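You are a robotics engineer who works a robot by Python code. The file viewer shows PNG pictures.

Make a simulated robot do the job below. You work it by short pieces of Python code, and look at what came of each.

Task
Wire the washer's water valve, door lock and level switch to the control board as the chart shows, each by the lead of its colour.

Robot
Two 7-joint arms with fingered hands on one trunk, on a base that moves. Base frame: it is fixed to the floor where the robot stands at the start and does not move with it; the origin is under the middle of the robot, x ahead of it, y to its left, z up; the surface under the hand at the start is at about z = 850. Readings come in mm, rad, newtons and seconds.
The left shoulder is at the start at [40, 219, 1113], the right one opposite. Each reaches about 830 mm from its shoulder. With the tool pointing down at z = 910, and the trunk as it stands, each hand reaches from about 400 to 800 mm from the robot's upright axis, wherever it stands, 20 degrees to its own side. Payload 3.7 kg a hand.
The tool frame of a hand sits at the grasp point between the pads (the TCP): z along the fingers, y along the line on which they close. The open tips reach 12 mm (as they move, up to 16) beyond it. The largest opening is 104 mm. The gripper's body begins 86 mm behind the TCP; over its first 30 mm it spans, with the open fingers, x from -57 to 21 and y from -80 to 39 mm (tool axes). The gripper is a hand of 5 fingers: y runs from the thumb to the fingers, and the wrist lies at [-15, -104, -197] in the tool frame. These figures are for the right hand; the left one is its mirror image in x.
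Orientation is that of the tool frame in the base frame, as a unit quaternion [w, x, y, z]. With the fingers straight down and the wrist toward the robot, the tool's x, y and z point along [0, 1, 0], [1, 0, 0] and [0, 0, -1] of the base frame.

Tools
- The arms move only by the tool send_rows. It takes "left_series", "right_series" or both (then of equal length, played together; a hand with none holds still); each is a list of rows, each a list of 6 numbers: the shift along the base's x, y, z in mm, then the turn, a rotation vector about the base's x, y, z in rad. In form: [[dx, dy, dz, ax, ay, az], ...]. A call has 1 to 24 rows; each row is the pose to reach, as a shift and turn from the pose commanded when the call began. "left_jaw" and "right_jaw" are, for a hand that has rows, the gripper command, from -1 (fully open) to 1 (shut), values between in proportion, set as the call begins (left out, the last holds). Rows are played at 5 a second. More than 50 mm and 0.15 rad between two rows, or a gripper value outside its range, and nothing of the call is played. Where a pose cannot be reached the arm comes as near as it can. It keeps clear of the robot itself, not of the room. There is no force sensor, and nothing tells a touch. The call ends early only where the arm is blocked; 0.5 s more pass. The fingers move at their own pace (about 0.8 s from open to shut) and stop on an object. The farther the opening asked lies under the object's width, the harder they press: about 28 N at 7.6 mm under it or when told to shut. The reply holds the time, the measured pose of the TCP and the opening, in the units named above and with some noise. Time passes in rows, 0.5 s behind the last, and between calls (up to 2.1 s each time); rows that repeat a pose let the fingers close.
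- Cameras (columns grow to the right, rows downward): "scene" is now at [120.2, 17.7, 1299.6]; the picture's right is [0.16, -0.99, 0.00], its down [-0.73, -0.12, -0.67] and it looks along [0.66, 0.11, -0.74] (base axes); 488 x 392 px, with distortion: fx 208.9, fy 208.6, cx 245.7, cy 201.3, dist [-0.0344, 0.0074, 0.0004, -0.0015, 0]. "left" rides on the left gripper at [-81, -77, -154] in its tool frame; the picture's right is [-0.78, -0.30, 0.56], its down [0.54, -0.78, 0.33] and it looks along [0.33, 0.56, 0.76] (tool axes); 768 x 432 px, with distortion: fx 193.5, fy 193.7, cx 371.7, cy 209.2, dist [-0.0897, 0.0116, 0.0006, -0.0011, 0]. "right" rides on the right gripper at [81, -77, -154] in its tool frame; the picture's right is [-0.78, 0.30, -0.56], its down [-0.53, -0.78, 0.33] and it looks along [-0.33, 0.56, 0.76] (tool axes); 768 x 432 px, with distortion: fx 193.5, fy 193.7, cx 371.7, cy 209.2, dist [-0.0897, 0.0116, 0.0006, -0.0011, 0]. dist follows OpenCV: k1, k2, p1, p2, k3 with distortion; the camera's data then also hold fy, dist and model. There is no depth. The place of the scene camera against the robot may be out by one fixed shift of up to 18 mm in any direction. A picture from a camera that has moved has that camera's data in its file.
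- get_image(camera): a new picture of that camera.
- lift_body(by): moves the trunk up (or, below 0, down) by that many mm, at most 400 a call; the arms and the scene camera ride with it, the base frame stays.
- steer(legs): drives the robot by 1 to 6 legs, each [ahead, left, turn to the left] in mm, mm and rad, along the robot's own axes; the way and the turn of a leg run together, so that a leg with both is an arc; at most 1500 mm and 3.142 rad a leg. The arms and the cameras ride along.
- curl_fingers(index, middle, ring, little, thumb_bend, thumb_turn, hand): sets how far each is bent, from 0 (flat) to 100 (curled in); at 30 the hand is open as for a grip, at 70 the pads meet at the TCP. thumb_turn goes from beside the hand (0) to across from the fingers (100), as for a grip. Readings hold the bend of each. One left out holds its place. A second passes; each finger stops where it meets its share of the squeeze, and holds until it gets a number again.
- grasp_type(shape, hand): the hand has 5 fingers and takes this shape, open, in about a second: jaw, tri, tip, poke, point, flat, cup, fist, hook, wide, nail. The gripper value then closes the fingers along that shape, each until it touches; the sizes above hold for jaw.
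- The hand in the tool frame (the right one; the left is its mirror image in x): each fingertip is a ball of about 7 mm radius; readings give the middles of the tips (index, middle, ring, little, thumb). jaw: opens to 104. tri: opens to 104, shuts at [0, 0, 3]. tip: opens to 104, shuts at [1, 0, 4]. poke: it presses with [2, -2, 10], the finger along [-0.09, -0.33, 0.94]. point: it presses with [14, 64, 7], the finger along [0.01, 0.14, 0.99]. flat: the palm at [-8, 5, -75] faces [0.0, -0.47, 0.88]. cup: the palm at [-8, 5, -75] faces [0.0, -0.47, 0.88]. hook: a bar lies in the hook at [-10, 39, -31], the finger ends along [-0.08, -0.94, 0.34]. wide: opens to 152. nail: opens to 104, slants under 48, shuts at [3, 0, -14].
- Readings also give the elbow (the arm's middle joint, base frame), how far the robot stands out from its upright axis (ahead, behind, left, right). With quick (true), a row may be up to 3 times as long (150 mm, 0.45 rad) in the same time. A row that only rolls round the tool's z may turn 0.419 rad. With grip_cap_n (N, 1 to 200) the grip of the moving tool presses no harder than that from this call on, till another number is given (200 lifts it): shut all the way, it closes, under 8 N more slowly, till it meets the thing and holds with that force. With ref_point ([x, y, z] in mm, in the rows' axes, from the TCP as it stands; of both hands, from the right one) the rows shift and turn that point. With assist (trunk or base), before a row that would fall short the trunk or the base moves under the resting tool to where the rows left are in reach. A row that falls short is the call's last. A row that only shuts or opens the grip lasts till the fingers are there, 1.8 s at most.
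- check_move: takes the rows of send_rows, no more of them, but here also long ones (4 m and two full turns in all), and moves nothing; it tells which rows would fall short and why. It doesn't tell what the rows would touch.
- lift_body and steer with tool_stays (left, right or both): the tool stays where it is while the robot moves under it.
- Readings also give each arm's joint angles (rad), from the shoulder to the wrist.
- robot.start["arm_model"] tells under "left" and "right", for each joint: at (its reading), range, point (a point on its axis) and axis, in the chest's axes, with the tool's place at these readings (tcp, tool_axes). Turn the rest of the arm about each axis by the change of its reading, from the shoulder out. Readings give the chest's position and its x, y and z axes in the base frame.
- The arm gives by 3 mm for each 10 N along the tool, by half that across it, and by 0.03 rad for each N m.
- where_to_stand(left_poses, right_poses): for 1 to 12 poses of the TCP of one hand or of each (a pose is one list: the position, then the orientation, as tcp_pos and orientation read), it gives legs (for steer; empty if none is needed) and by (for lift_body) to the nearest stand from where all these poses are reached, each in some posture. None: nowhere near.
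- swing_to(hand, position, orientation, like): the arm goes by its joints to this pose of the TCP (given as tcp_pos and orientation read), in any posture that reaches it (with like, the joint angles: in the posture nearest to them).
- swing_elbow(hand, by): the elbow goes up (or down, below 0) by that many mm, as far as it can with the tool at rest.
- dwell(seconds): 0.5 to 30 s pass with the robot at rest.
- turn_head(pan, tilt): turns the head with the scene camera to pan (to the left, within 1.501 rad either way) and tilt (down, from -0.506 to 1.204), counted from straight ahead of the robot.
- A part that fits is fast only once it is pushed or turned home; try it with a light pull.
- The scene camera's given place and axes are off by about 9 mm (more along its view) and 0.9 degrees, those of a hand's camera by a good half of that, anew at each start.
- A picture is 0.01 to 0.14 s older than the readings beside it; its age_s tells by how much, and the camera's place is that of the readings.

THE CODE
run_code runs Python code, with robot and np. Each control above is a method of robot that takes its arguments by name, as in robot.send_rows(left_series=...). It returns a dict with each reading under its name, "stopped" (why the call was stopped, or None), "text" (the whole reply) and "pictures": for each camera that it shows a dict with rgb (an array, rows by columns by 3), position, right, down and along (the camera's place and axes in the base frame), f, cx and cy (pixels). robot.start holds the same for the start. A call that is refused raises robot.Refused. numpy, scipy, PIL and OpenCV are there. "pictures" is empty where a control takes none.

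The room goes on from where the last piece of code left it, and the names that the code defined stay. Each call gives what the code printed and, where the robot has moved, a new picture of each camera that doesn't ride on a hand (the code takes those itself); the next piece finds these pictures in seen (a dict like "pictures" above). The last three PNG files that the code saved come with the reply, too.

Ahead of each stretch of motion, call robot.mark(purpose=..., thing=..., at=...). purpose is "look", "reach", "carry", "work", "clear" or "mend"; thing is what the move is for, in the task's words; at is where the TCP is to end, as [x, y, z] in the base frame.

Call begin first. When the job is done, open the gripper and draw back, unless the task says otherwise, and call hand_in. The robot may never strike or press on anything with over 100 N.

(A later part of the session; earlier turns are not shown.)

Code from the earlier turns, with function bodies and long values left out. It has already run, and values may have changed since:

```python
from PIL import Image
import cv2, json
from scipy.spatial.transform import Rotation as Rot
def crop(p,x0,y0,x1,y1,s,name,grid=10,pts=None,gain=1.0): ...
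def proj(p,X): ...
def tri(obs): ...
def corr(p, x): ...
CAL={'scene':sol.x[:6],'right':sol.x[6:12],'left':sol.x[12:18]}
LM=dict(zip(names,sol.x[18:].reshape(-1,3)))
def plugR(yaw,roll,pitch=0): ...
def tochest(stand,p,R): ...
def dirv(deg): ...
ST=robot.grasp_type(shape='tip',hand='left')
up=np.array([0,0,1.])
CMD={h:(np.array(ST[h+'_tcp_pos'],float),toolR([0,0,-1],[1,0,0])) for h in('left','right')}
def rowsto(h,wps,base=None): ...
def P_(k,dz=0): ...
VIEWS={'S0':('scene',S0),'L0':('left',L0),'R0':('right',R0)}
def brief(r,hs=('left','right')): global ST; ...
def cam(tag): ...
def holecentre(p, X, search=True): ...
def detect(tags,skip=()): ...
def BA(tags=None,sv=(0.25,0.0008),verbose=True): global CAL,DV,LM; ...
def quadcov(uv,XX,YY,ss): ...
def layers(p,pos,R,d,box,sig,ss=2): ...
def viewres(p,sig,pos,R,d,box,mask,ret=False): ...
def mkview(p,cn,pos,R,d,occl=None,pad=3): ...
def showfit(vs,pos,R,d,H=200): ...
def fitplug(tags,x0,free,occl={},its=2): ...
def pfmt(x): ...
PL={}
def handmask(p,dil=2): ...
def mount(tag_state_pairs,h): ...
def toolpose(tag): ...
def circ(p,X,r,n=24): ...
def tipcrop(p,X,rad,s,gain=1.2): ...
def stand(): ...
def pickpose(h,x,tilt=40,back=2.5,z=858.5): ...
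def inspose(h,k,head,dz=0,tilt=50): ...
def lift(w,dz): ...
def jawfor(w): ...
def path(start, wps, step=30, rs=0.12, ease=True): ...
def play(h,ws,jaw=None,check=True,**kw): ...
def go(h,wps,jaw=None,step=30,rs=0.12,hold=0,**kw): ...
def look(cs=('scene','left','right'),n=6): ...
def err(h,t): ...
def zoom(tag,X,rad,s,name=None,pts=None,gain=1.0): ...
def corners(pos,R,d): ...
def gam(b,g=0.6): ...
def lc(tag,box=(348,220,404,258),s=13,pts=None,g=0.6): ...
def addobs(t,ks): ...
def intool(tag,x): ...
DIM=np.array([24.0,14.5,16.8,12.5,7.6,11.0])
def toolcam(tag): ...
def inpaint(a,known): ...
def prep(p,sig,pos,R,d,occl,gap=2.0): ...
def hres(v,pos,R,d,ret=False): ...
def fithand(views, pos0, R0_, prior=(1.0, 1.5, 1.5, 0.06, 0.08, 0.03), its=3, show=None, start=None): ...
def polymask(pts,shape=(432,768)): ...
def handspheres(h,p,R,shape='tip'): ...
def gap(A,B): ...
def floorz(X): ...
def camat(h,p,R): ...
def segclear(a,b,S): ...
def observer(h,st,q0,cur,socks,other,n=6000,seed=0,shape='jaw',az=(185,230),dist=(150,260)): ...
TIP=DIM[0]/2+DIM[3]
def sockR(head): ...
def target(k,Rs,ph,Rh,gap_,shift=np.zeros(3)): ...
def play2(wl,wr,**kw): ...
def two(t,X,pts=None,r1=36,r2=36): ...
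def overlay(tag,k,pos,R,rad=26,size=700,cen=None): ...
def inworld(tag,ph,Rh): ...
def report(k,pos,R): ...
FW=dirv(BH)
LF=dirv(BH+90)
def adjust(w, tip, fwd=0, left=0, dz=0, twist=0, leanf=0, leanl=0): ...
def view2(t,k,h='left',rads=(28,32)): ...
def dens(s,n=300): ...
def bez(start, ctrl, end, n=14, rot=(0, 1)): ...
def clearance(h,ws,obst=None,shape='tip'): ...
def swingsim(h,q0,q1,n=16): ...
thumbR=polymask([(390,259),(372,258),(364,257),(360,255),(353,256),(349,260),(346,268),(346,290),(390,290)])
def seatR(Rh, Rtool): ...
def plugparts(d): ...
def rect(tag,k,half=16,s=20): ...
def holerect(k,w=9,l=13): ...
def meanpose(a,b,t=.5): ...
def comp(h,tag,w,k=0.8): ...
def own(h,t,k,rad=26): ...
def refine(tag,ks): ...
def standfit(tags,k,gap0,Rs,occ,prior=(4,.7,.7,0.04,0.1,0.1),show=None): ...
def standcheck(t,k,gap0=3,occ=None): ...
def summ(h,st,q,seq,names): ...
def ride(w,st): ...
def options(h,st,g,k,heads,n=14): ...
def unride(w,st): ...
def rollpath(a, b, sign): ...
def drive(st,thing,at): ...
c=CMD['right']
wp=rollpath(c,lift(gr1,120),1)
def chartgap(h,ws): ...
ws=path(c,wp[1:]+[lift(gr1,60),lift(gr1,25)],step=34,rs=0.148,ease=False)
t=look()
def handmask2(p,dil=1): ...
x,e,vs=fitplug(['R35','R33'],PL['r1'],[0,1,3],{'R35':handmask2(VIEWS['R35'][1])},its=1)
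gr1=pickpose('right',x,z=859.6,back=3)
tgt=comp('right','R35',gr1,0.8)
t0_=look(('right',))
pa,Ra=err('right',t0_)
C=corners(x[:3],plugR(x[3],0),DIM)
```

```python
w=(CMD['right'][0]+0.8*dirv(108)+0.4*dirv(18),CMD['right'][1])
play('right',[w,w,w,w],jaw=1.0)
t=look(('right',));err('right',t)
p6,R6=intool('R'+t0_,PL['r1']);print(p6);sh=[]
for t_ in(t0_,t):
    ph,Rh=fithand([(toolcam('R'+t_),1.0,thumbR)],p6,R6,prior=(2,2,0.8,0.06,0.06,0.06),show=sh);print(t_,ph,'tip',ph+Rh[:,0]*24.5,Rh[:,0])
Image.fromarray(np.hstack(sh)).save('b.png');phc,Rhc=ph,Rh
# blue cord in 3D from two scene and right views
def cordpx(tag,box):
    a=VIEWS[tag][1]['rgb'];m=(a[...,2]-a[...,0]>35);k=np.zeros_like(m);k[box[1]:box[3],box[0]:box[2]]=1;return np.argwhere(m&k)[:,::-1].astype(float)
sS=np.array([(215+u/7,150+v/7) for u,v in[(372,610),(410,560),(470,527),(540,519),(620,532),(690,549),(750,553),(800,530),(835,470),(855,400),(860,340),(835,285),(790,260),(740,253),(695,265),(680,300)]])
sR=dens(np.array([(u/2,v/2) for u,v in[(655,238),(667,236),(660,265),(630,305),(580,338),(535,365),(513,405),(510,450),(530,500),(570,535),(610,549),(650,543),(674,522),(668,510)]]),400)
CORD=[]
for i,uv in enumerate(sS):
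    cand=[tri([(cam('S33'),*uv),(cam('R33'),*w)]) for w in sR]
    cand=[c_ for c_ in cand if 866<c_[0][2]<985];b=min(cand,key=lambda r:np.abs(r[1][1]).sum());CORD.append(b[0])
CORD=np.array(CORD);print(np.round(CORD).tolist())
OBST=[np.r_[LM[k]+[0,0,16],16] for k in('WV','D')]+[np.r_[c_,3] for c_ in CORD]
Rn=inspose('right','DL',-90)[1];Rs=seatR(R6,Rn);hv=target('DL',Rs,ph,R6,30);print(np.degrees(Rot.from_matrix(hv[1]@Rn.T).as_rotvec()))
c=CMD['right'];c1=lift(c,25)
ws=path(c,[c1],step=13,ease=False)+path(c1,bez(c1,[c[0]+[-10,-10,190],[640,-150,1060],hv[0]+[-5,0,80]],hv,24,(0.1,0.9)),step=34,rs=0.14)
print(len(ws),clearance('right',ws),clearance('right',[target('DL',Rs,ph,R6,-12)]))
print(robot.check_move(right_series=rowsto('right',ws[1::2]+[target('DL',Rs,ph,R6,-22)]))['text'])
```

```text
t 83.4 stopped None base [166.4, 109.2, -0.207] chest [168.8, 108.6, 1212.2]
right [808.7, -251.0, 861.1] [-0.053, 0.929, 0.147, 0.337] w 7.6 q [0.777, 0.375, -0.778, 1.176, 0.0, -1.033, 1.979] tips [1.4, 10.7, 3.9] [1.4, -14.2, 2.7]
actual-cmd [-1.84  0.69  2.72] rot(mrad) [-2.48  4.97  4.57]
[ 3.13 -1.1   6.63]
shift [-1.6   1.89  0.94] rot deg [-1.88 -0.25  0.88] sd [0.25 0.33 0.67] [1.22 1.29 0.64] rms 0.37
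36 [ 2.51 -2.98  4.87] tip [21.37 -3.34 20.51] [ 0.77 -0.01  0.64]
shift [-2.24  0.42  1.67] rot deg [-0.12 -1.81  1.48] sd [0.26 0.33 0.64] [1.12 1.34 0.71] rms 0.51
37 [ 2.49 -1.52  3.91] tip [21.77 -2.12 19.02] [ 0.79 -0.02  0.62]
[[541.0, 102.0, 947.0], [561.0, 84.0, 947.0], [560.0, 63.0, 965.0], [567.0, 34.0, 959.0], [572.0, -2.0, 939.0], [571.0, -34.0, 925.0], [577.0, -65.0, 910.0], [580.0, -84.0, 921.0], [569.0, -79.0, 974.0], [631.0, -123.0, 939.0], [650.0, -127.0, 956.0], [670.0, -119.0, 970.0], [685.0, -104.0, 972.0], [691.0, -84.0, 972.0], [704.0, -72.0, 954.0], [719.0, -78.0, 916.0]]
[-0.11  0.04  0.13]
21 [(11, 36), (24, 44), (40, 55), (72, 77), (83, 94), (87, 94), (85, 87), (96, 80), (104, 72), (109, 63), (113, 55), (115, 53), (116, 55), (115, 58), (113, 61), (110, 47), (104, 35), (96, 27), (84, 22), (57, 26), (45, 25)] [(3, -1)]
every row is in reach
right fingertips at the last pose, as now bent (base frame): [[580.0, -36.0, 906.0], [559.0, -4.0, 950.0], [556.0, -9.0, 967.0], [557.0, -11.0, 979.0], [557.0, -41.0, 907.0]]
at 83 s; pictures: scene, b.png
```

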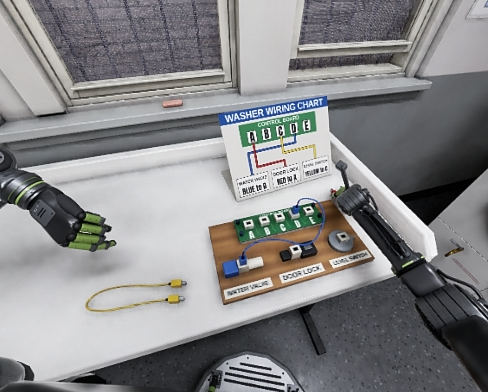

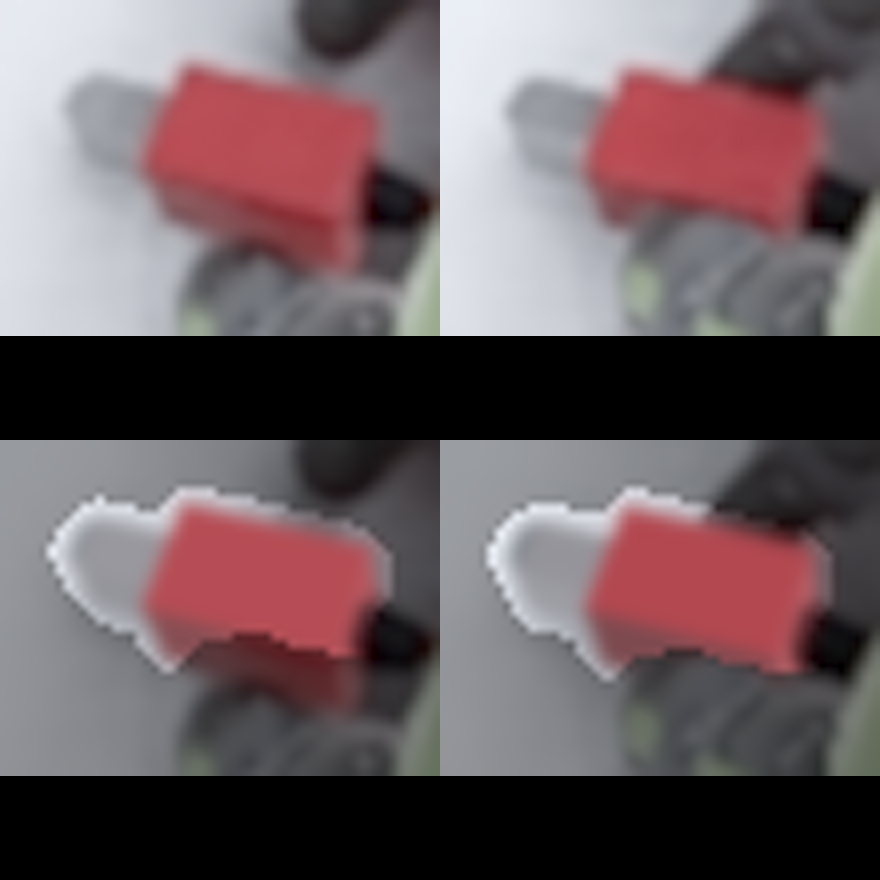

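```python
ph,Rh=np.array([2.4,-1.3,4.6]),R6
hv=target('DL',Rs,ph,R6,8,shift=-42*FW)
ws=path(c,[c1],step=13,ease=False)+path(c1,bez(c1,[c[0]+[-10,-10,190],[620,-160,1070],hv[0]+[-15,-5,110]],hv,24,(0.1,0.88)),step=34,rs=0.14)
print(len(ws),clearance('right',ws))
robot.mark(purpose='carry',thing='red lead to door lock',at=[float(v) for v in hv[0]])
play('right',ws)
t=look();pa,Ra=err('right',t)
crop(VIEWS['R'+t][1],0,0,768,432,2,'a.png',grid=50);crop(VIEWS['S'+t][1],200,170,400,300,7,'c.png')
pw,Rw=inworld('R'+t,ph,R6)
Image.fromarray(np.hstack([overlay('R'+t,None,None,Rw,48,cen=LM['DL']+18*up-20*FW),overlay('R'+t,'DL',pw,Rw,48,cen=LM['DL']+18*up-20*FW)])).save('b.png')
```

```text
22 [(11, 36), (24, 44), (40, 55), (71, 76), (82, 94), (85, 95), (85, 90), (97, 84), (105, 77), (112, 70), (116, 65), (118, 65), (120, 70), (119, 73), (118, 63), (114, 51), (109, 42), (101, 33), (90, 22), (66, 24), (35, 26), (24, 19)]
t 88.3 stopped None base [166.3, 109.2, -0.207] chest [170.3, 109.2, 1213.3]
right [526.4, -43.7, 938.8] [0.329, 0.567, 0.708, -0.264] w 8.8 q [1.634, 0.031, -2.129, 2.161, 0.747, -1.963, 1.478] tips [0.8, 11.6, 3.9] [2.3, -14.2, 3.1]
actual-cmd [-3.13  3.69  2.04] rot(mrad) [ 3.99  1.43 -1.91]
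at 89 s; pictures: scene, a.png, c.png, b.png
```

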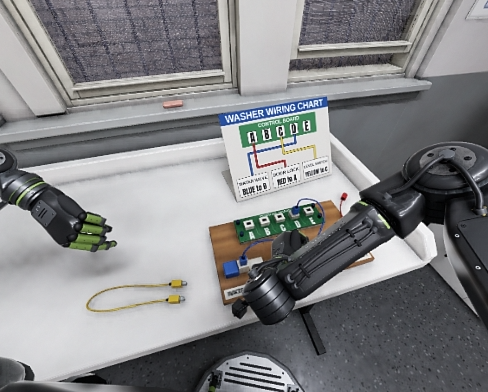

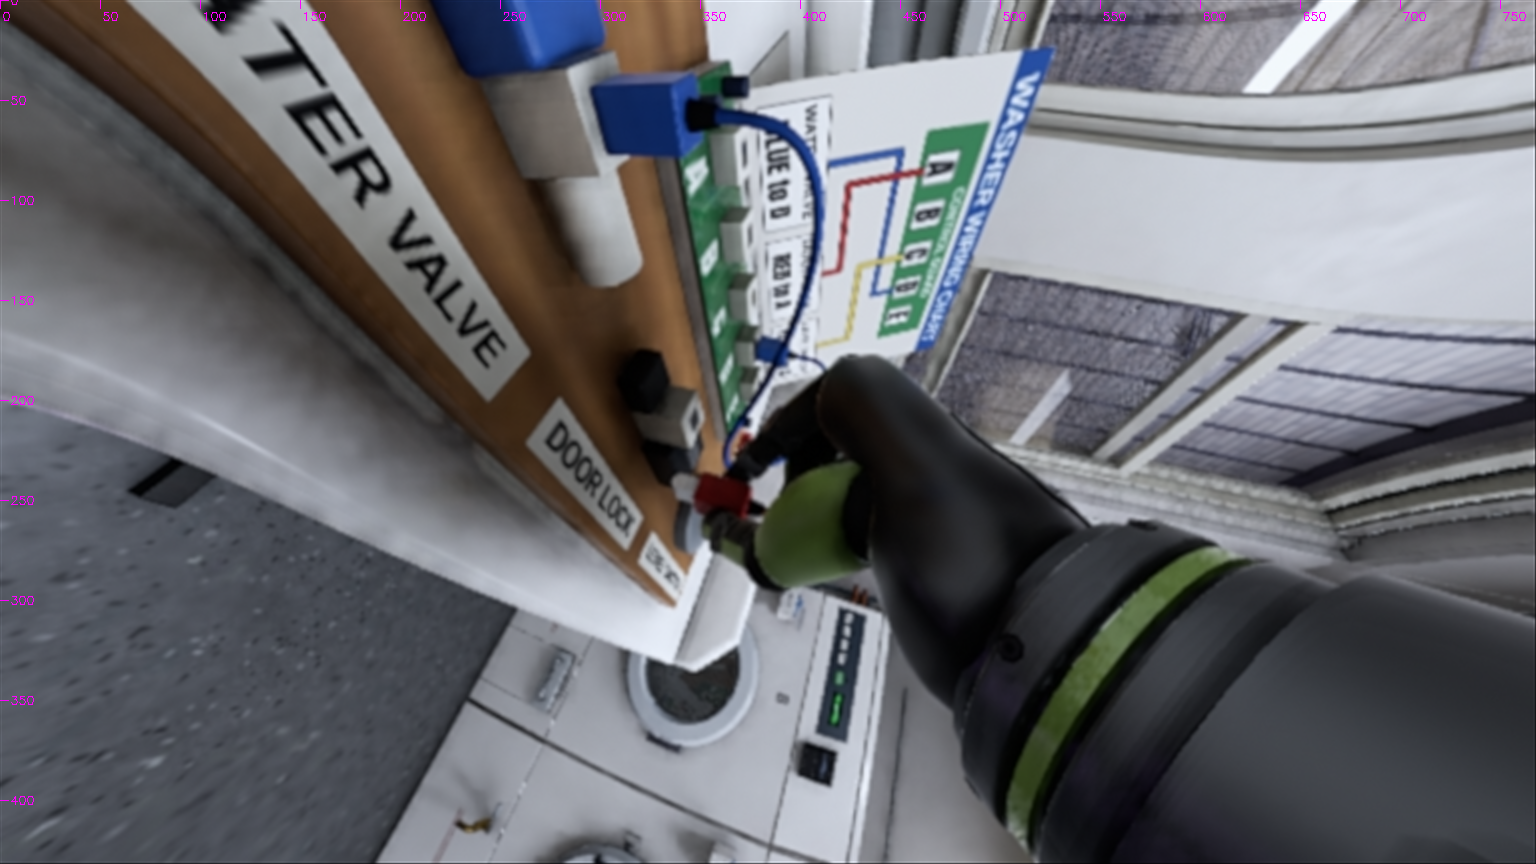

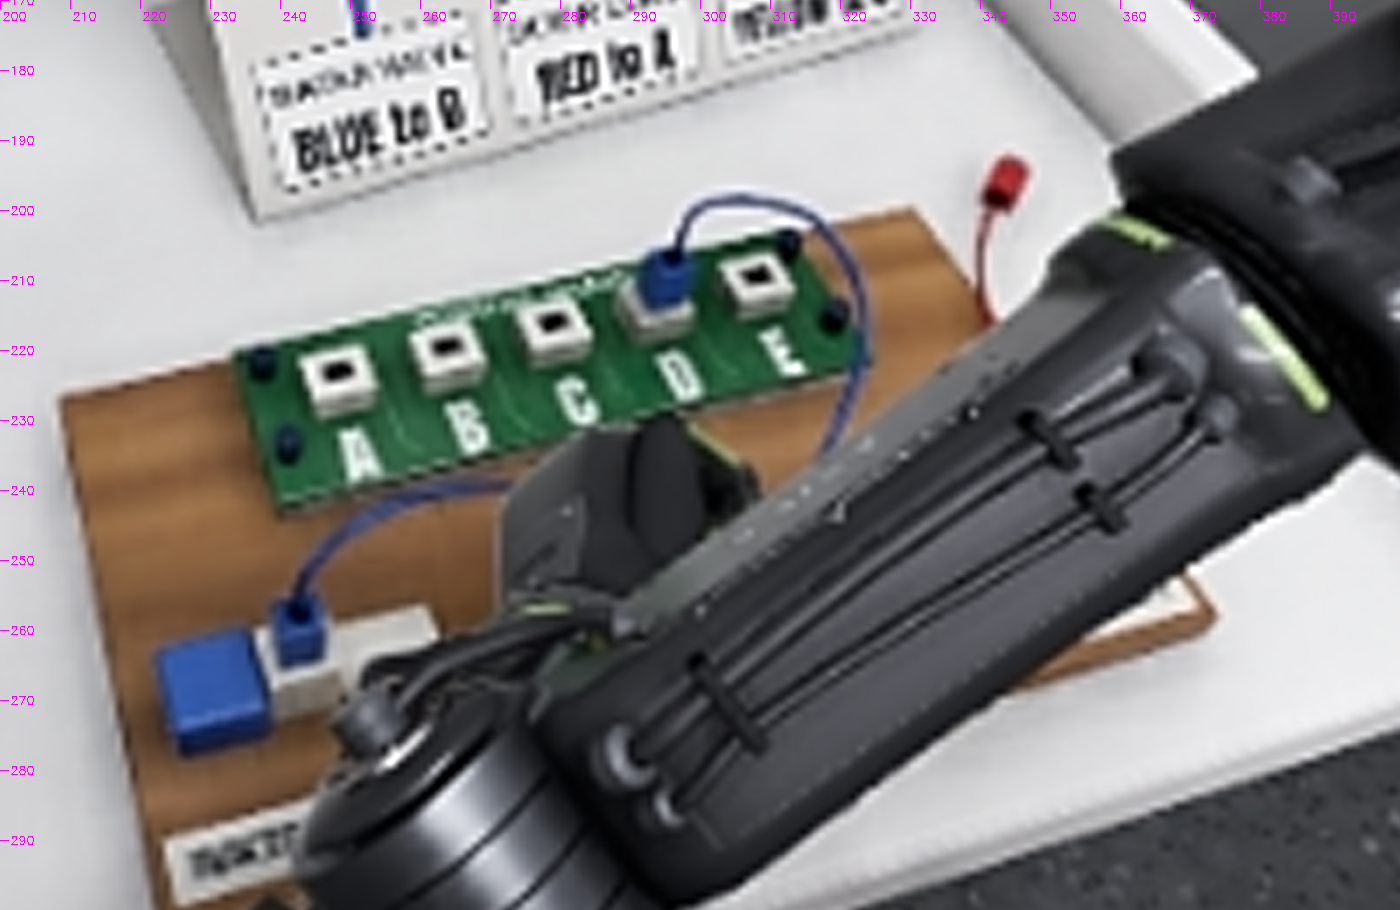

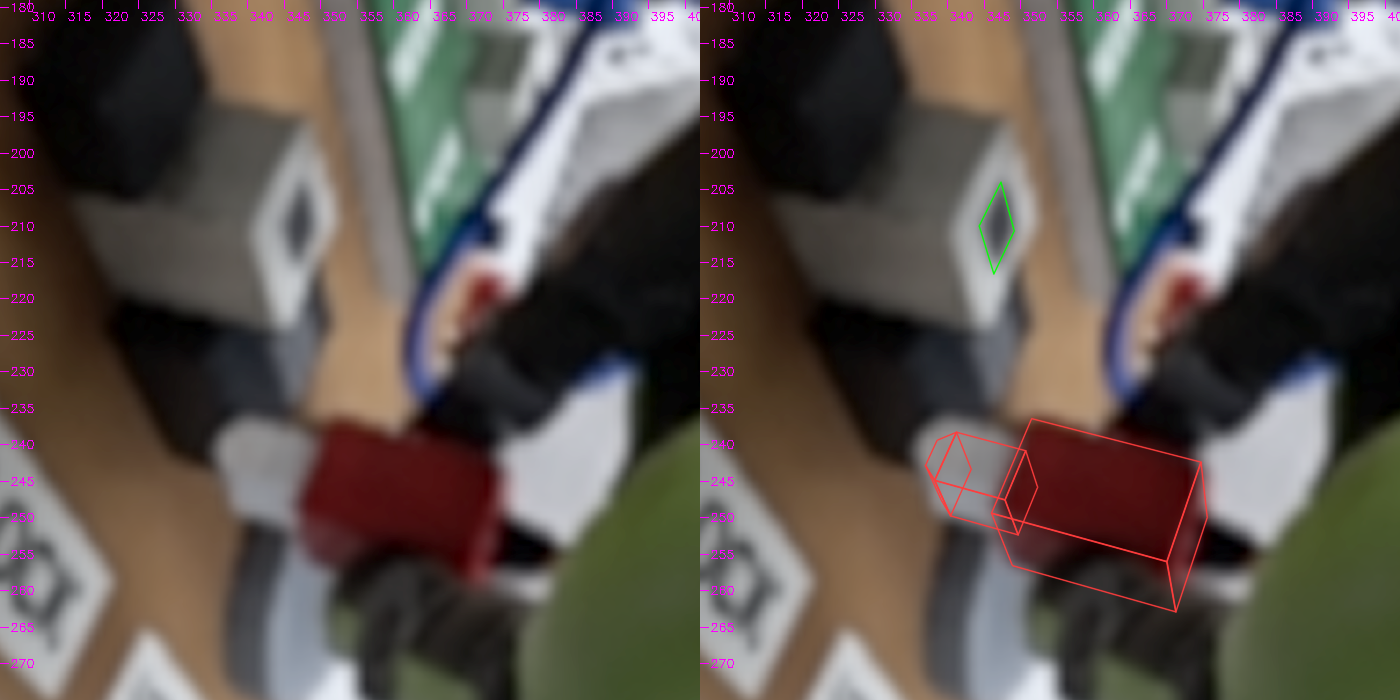

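```python
refine('R38',['DL'])
s38=dens(np.array([(305+u/7.29,179+v/7.29) for u,v in[(600,10),(570,60),(535,120),(500,175),(470,222),(440,268),(420,315),(412,355),(422,392)]]),40)
x0,y0=[int(v)-48 for v in proj(corr(VIEWS['R38'][1],CAL['right']),LM['DL']+18*up-20*FW)[0]];print(x0,y0)
s38+=[x0-305,y0-179]
sSd=dens(sS,400)
for uv in s38[::4]:
    cand=[tri([(cam('S33'),*w),(cam('R38'),*uv)]) for w in sSd[100:280]];b=min(cand,key=lambda r:np.abs(r[1][1]).sum());d=b[0]-LM['DL']
    e33=np.linalg.norm(sR-proj(cam('R33'),b[0]),axis=1).min()
    print(np.round([d@FW,d@LF,d[2]],1),b[1][1],'R33 px',round(e33,1))
sh=[];p38=fithand([(toolcam('R38'),1.0,thumbR)],phc,Rhc,prior=(1.5,1,0.8,0.05,0.06,0.05),show=sh);print(p38[0],'tip',p38[0]+p38[1][:,0]*24.5,p38[1][:,0])
Image.fromarray(np.hstack(sh)).save('b.png')
Image.fromarray(np.hstack([lc('R'+k,(330,228,385,270),13,g=0.55) for k in ('37','38')])).save('a.png')
```

```text
R38 DL shift 0.98 [ 0.31 -0.66]
dv [-0.19  0.43 -0.03] [-1.11 -0.51 -0.14] res px [-0.04  0.08]
306 179
[10.3 49.1 47.4] [ 0.  -0.1] R33 px 3.0
[ 9.1 42.3 44.5] [-0.  0.] R33 px 2.8
[ 7.6 35.6 41.6] [-0.   0.1] R33 px 2.7
[ 5.6 28.9 38.6] [-0.  0.] R33 px 3.0
[ 3.8 22.  35.4] [ 0.  -0.1] R33 px 3.1
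[ 1.9 14.3 31.8] [ 0. -0.] R33 px 3.1
[-0.   6.2 27.9] [ 0. -0.] R33 px 2.7
[  94.8 -155.4  -24.2] [ 0. -0.] R33 px 57.0
[  60.2 -121.9  -13.8] [-0.  0.] R33 px 33.0
[ -1.1 -33.   16.2] [-0.  0.] R33 px 1.3
shift [0.28 0.22 1.13] rot deg [ 2.45 -2.9  -0.78] sd [0.21 0.33 0.65] [1.48 1.4  0.83] rms 0.47
[ 3.4  -1.74  3.19] tip [23.42 -1.99 17.32] [ 0.82 -0.01  0.58]
at 89 s; pictures: b.png, a.png
```

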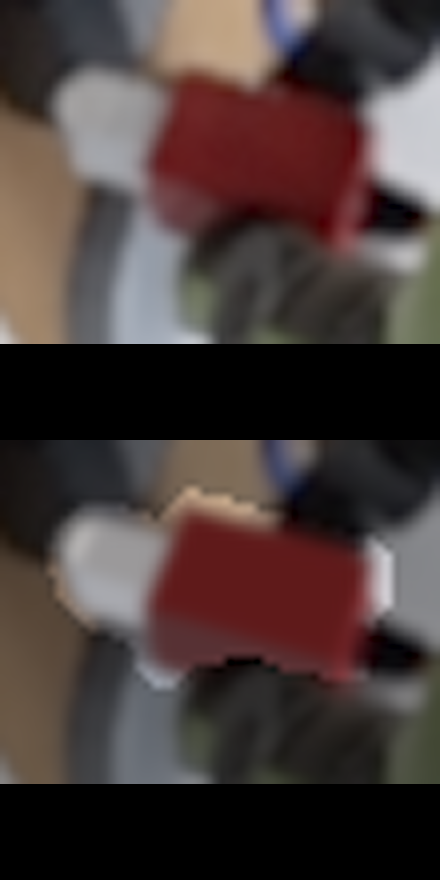

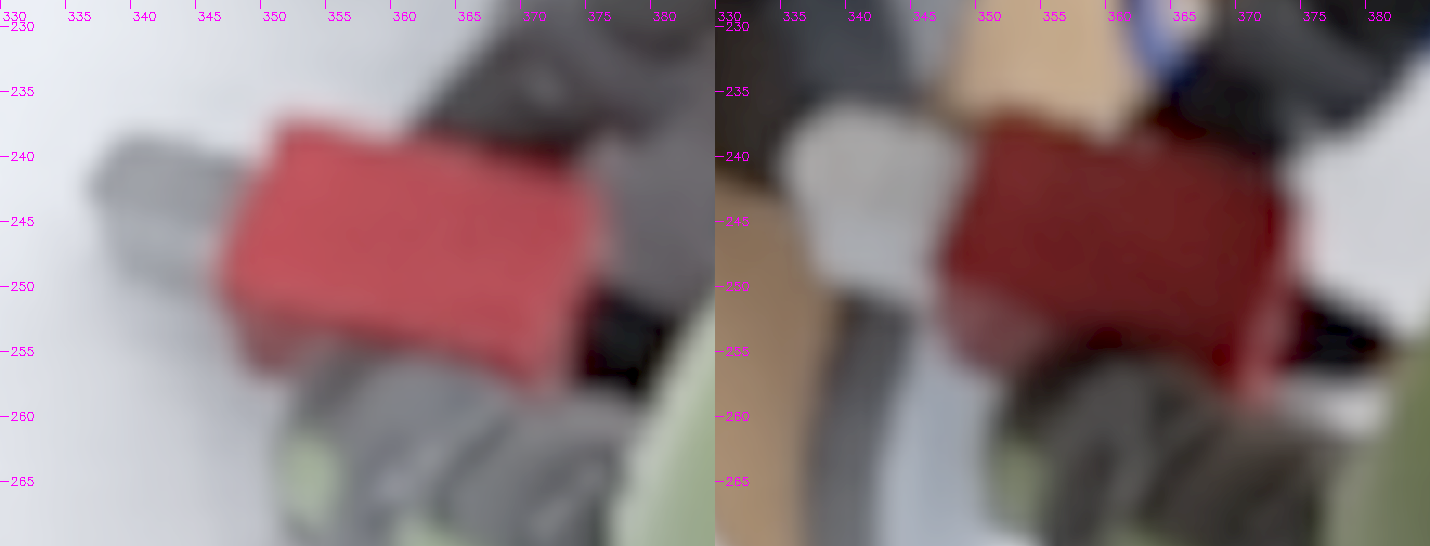

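```python
GAM=[1.0]
def hres(v,pos,R,d,ret=False):
    p,sig,box,m,a,bg=v;g=GAM[0];ks,A=layers(p,pos,R,d,box,sig);A=[x for k,x in zip(ks,A) if k[0]>=2];sil=np.clip(sum(A),0,1)
    al=(a/255)**g;bl=(np.clip(bg,0,255)/255)**g;Y=al-(1-sil)[...,None]*bl;M=np.stack([x[m] for x in A],1);mean=al[m].mean(0)
    W=1/(g*np.clip(a[m]/255,0.12,1)**(g-1));col=np.zeros((len(A),3))
    for ch in range(3):
        Mw=M*W[:,ch:ch+1];col[:,ch]=np.linalg.solve(Mw.T@Mw+0.03*np.eye(len(A)),Mw.T@(Y[m][:,ch]*W[:,ch])+0.03*mean[ch])
    out=255*np.clip(np.stack(A,-1)@col+(1-sil)[...,None]*bl,1e-5,2)**(1/g)
    if ret:return out
    e=(out-a)[m];l=e.mean(1,keepdims=True)
    return (np.c_[l*0.8,(e-l)*1.5]/10).ravel()
zc=R6[:,2]
for g,sg in((1,1.0),(2.2,1.0),(2.2,0.8),(1.6,0.9)):
    GAM[0]=g;print('gamma',g,'sigma',sg)
    for t_ in('R36','R37','R38'):
        p_,R_=fithand([(toolcam(t_),sg,thumbR)],np.array([2.2,-1.5,5.5]),R6,prior=(2,2,2,0.08,0.1,0.08));print('   ',t_,'centre',round(p_@zc,2),'tip',round((p_+R_[:,0]*24.5)@zc,2),'y',round(p_[1],2),round((p_+R_[:,0]*24.5)[1],2))
```

```text
gamma 1 sigma 1.0
shift [-0.95  2.52  2.94] rot deg [-1.75 -0.26  0.81] sd [0.38 0.5  1.06] [1.3  1.45 0.69] rms 0.35
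    R36 centre 0.13 tip 0.23 y -4.02 -4.34
shift [-2.19  1.83  5.26] rot deg [ 0.55 -0.8   1.04] sd [0.37 0.48 0.97] [1.14 1.36 0.73] rms 0.48
    R37 centre 2.45 tip 2.79 y -3.32 -3.73
shift [-1.05  1.14  4.39] rot deg [ 2.44 -5.36  0.7 ] sd [0.33 0.46 0.98] [1.6  1.5  0.82] rms 0.48
    R38 centre 1.58 tip 3.88 y -2.63 -2.85
gamma 2.2 sigma 1.0
shift [-0.56  2.65  3.39] rot deg [-0.31 -1.41  0.61] sd [0.44 0.52 1.15] [1.17 1.45 0.73] rms 0.33
    R36 centre 0.58 tip 1.18 y -4.15 -4.38
shift [-1.12  1.57  4.3 ] rot deg [ 2.56 -3.81  0.7 ] sd [0.39 0.5  1.06] [1.07 1.44 0.81] rms 0.51
    R37 centre 1.49 tip 3.13 y -3.06 -3.29
shift [-1.98  2.11  6.97] rot deg [ 1.97 -0.97 -1.31] sd [0.26 0.4  0.86] [1.37 1.41 0.79] rms 0.58
    R38 centre 4.16 tip 4.56 y -3.6 -3.0
gamma 2.2 sigma 0.8
shift [-0.79  2.75  3.65] rot deg [-0.76 -0.99  0.56] sd [0.36 0.44 0.96] [1.09 1.13 0.6 ] rms 0.4
    R36 centre 0.84 tip 1.26 y -4.25 -4.46
shift [-1.45  1.7   4.75] rot deg [ 2.07 -2.78  0.52] sd [0.36 0.44 0.94] [0.96 1.3  0.71] rms 0.55
    R37 centre 1.94 tip 3.13 y -3.19 -3.36
shift [-1.81  1.99  6.71] rot deg [ 1.51 -1.85 -0.9 ] sd [0.26 0.37 0.79] [1.26 1.26 0.72] rms 0.56
    R38 centre 3.9 tip 4.68 y -3.48 -3.05
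gamma 1.6 sigma 0.9
shift [-1.01  2.84  3.77] rot deg [-1.27 -0.52  0.53] sd [0.34 0.44 0.96] [1.2  1.21 0.62] rms 0.36
    R36 centre 0.95 tip 1.18 y -4.33 -4.53
shift [-1.83  1.77  5.04] rot deg [ 1.28 -1.47  0.52] sd [0.33 0.44 0.91] [1.01 1.24 0.69] rms 0.5
    R37 centre 2.23 tip 2.86 y -3.26 -3.45
shift [-1.51  1.65  5.8 ] rot deg [ 2.27 -3.24 -0.19] sd [0.27 0.43 0.9 ] [1.49 1.39 0.78] rms 0.48
    R38 centre 2.99 tip 4.38 y -3.13 -3.0
at 89 s; pictures: none, as the robot has not moved
```

```python
GAM[0]=1.6
def slide(tag,p_,R_,zc,want):
    cpos=toolcam(tag)['position'];tip=p_+R_[:,0]*TIP;d=(tip-cpos)/np.linalg.norm(tip-cpos)
    return p_+d*(want-tip@zc)/(d@zc),R_
Rmid=R6@Rot.from_rotvec(np.radians([1.0,-2.5,0])).as_matrix()
tip=slide('R38',p_,R_,zc,0.2);tip=tip[0]+tip[1][:,0]*TIP
ph,Rh=tip-Rmid[:,0]*TIP,Rmid;print(ph,tip)
Rs=seatR(Rh,CMD['right'][1]);w=comp('right','R38',target('DL',Rs,ph,Rh,3.5),0.9)
w0=(w[0]-30*FW,w[1])
robot.mark(purpose='carry',thing='red lead to door lock',at=[float(v) for v in w[0]])
go('right',[w0,w],step=9)
t=look(('right','scene'));pa,Ra=err('right',t);refine('R'+t,['DL']);own('right',t,'DL');crop(VIEWS['R'+t][1],200,20,520,300,4.5,'b.png',grid=50);
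```

```text
[ 3.6  -1.28  4.14] [23.06 -1.25 19.02]
t 91.1 stopped None base [166.4, 109.2, -0.207] chest [170.1, 110.7, 1209.4]
right [572.1, -39.9, 934.6] [0.35, 0.552, 0.706, -0.273] w 7.5 q [1.669, 0.002, -2.162, 2.014, 0.724, -1.854, 1.37] tips [0.7, 11.1, 4.7] [-0.3, -13.8, 3.4]
actual-cmd [-2.79  2.77  0.72] rot(mrad) [ 0.58 -1.86  0.81]
R39 DL shift 2.88 [-0.77 -0.68]
dv [0.48 0.42 0.02] [-0.94  1.08 -0.36] res px [0.08 0.07]
tip: fwd 0.31 left -0.78 up 3.30 | axis lean fwd 0.2 left -0.3 deg | twist 0.2
at 91 s; pictures: scene, a.png, b.png
```

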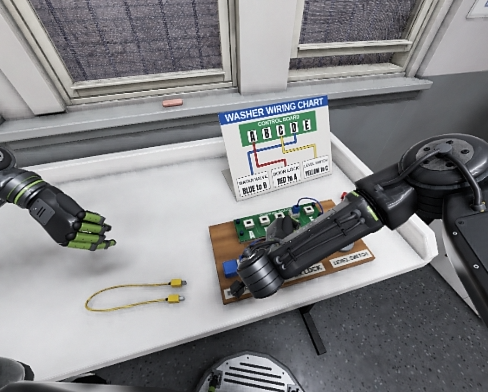

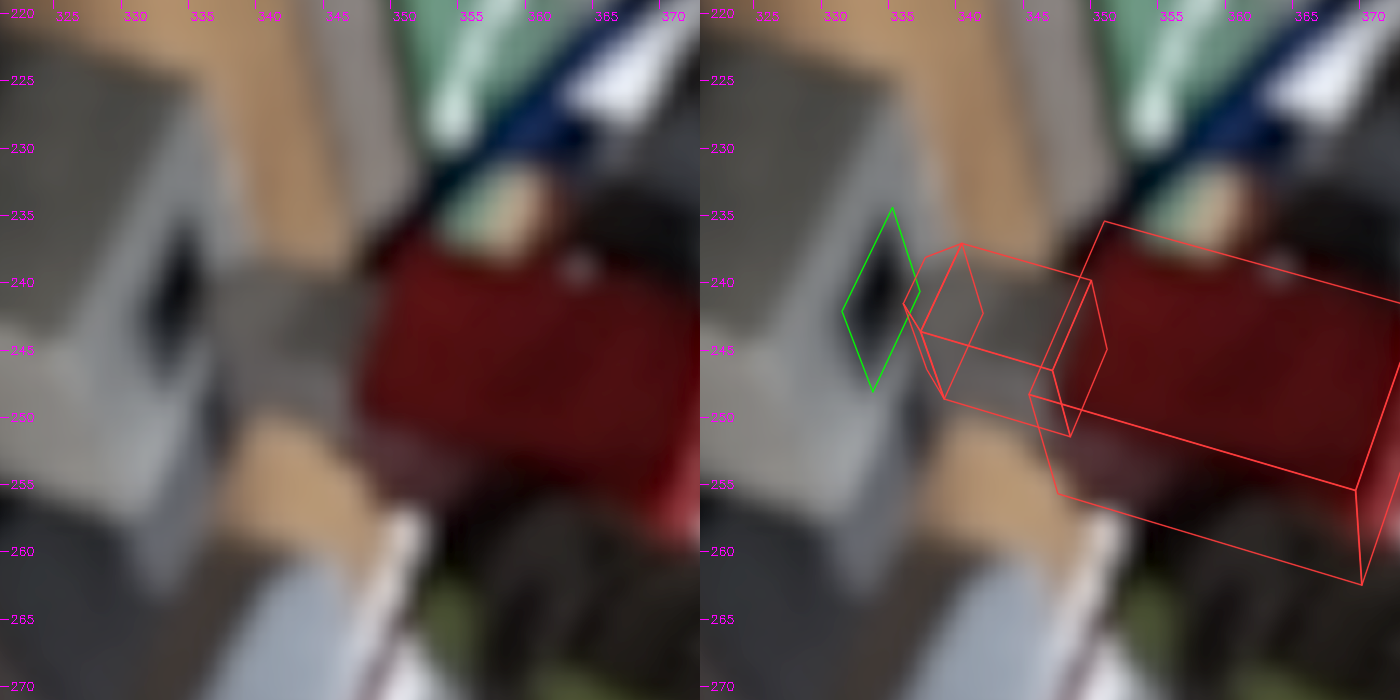

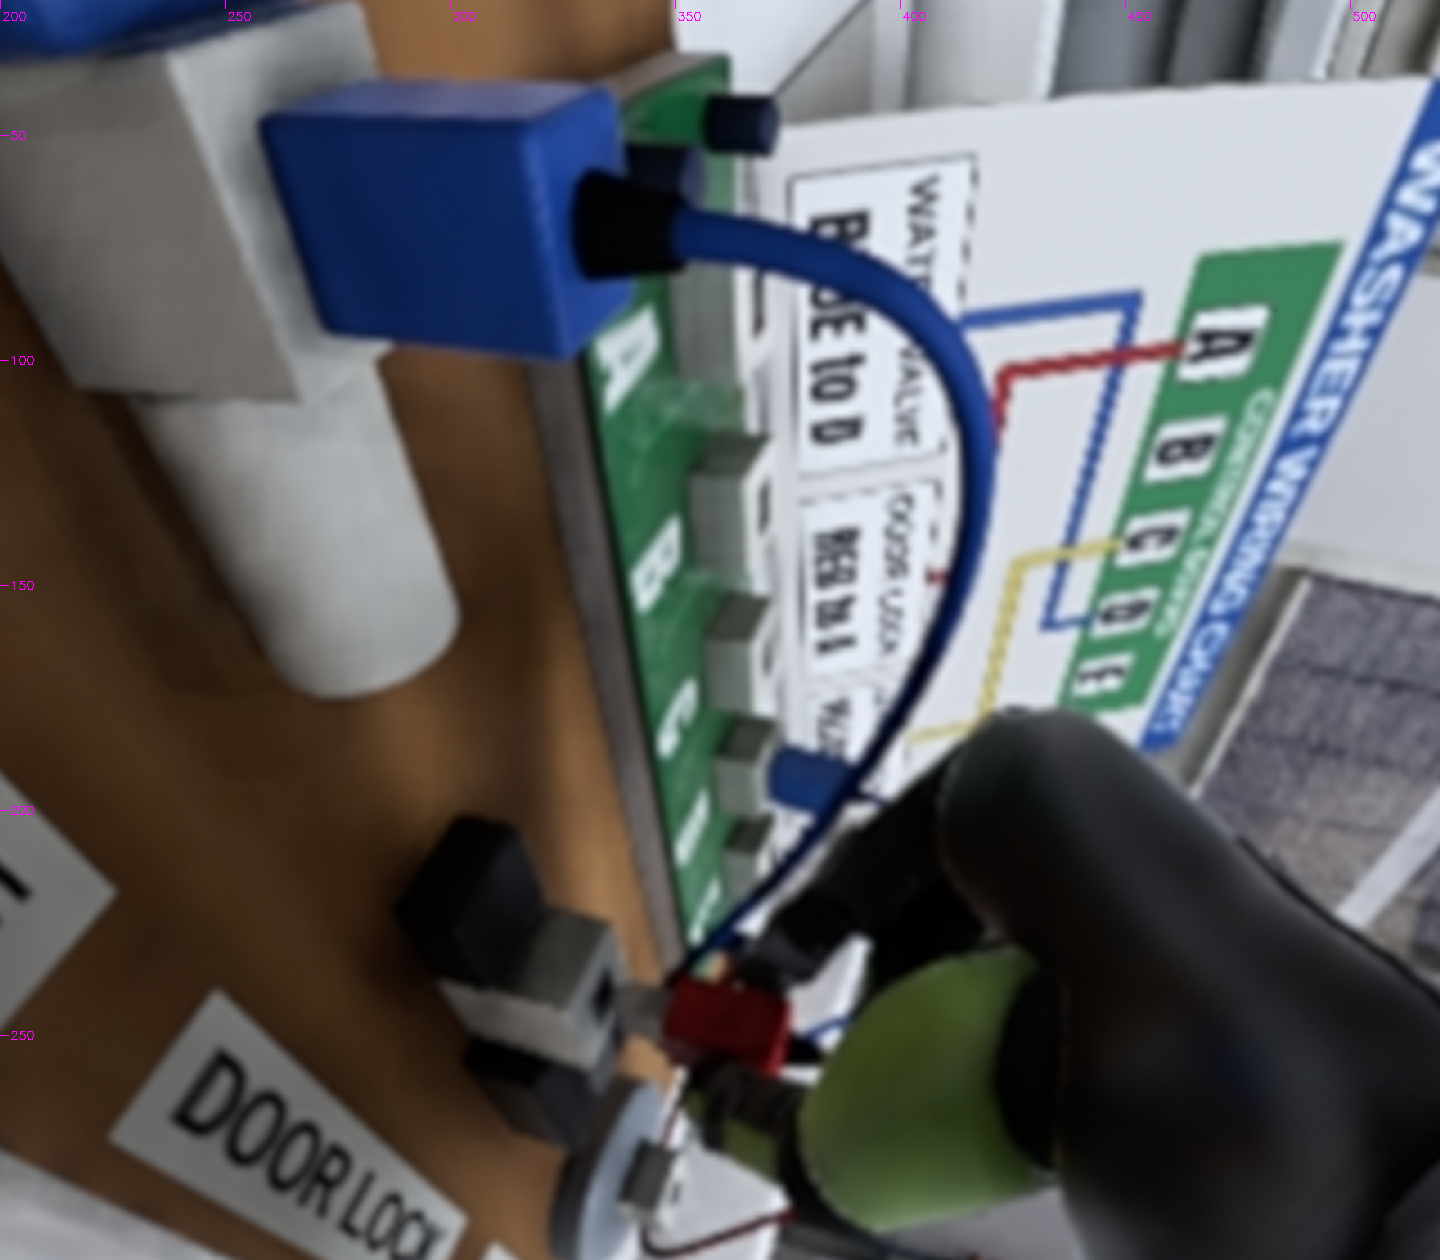

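```python
cordm=polymask([(344,238),(349,231),(366,218),(370,222),(353,235),(348,241)]);sh=[]
for t_,oc in(('R38',thumbR),('R39',thumbR|cordm)):
    p_,R_=fithand([(toolcam(t_),0.9,oc)],np.array([2.2,-1.5,5.5]),R6,prior=(2,2,2,0.08,0.1,0.08),show=sh)
    a,b=slide(t_,p_,R_,zc,0.2);print(t_,'raw tip',round((p_+R_[:,0]*24.5)@zc,2),'slid',a,a+b[:,0]*TIP);report('DL',*inworld('R39',a,b))
Image.fromarray(np.hstack(sh)).save('b.png')
Image.fromarray(np.hstack([lc('R'+k,(330,228,385,270),13,g=0.55) for k in ('38','39')])).save('a.png')
```

```text
shift [-1.51  1.65  5.8 ] rot deg [ 2.27 -3.24 -0.19] sd [0.27 0.43 0.9 ] [1.49 1.39 0.78] rms 0.48
R38 raw tip 4.38 slid [ 3.41 -1.38  4.39] [23.06 -1.25 19.02]
tip: fwd 0.31 left -0.78 up 3.30 | axis lean fwd 0.4 left 0.5 deg | twist -1.1
shift [-1.95  1.33  4.91] rot deg [ 1.49 -2.61  2.08] sd [0.27 0.44 1.01] [1.54 1.34 0.79] rms 0.47
R39 raw tip 3.22 slid [ 2.86 -1.58  3.59] [22.34 -2.42 18.41]
tip: fwd -0.87 left -0.76 up 4.23 | axis lean fwd -1.9 left -0.2 deg | twist -0.4
at 91 s; pictures: b.png, a.png
```

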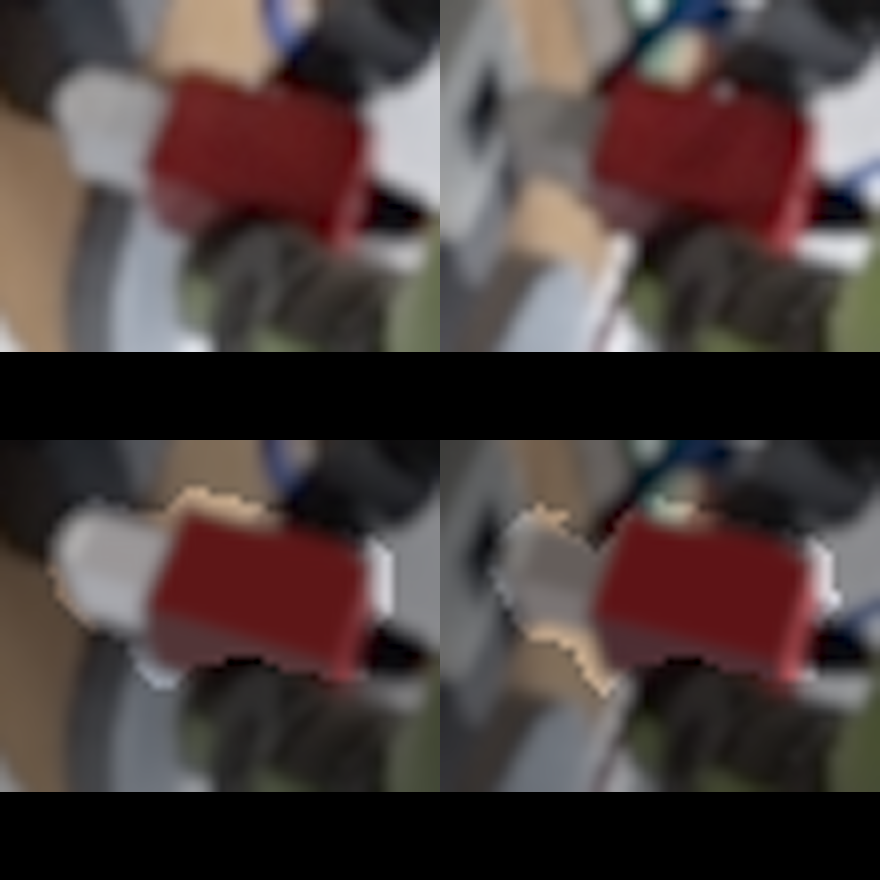

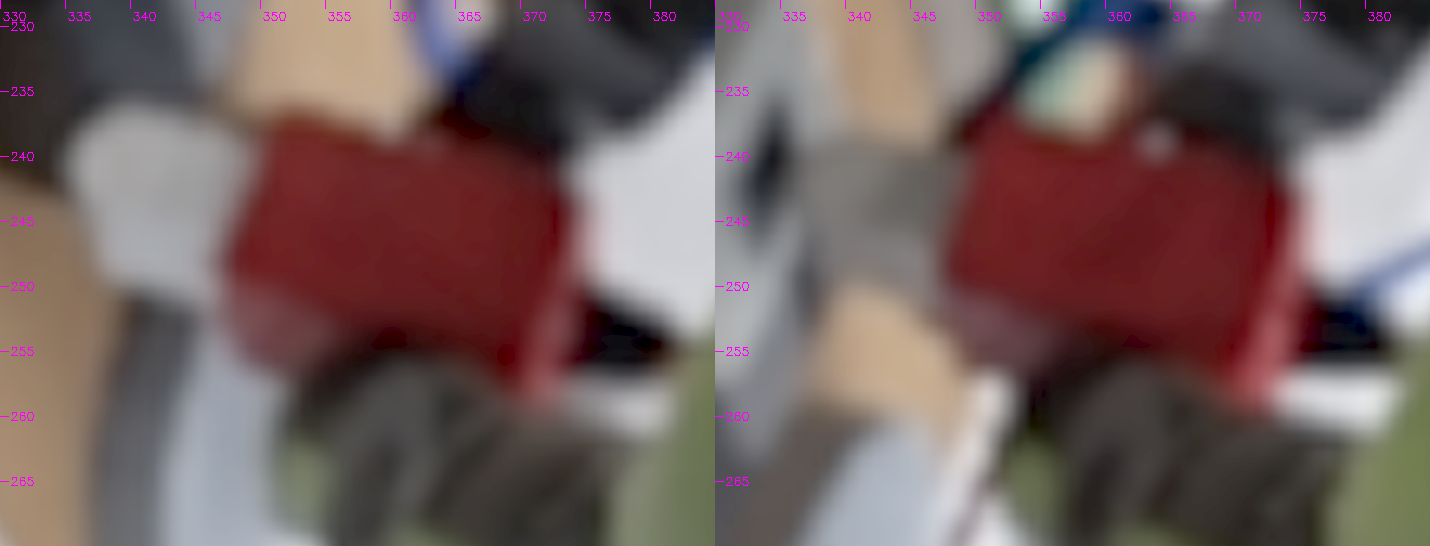

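```python
ph,Rh=a,b
w1=adjust(CMD['right'],LM['DL']+4*up+[2.8,-2.8,0],fwd=0.9,left=0.75,leanf=2,dz=-1.5)
robot.mark(purpose='work',thing='red lead into door lock',at=[float(v) for v in lift(w1,-15)[0]])
play('right',[w1,lift(w1,-2),lift(w1,-4.5),lift(w1,-7)])
t=look(('right',));pa,Ra=err('right',t);own('right',t,'DL')
```

```text
t 92.6 stopped None base [166.4, 109.2, -0.207] chest [169.6, 111.0, 1209.2]
right [572.9, -35.4, 929.6] [0.363, 0.556, 0.7, -0.261] w 6.9 q [1.644, -0.017, -2.183, 2.0, 0.686, -1.871, 1.401] tips [0.7, 11.1, 4.7] [-2.8, -13.1, 2.4]
actual-cmd [0.51 4.66 4.7 ] rot(mrad) [-5.81 -4.1   5.6 ]
tip: fwd 3.98 left 1.32 up -1.09 | axis lean fwd 0.1 left -0.5 deg | twist -0.1
at 93 s; pictures: scene, a.png
```

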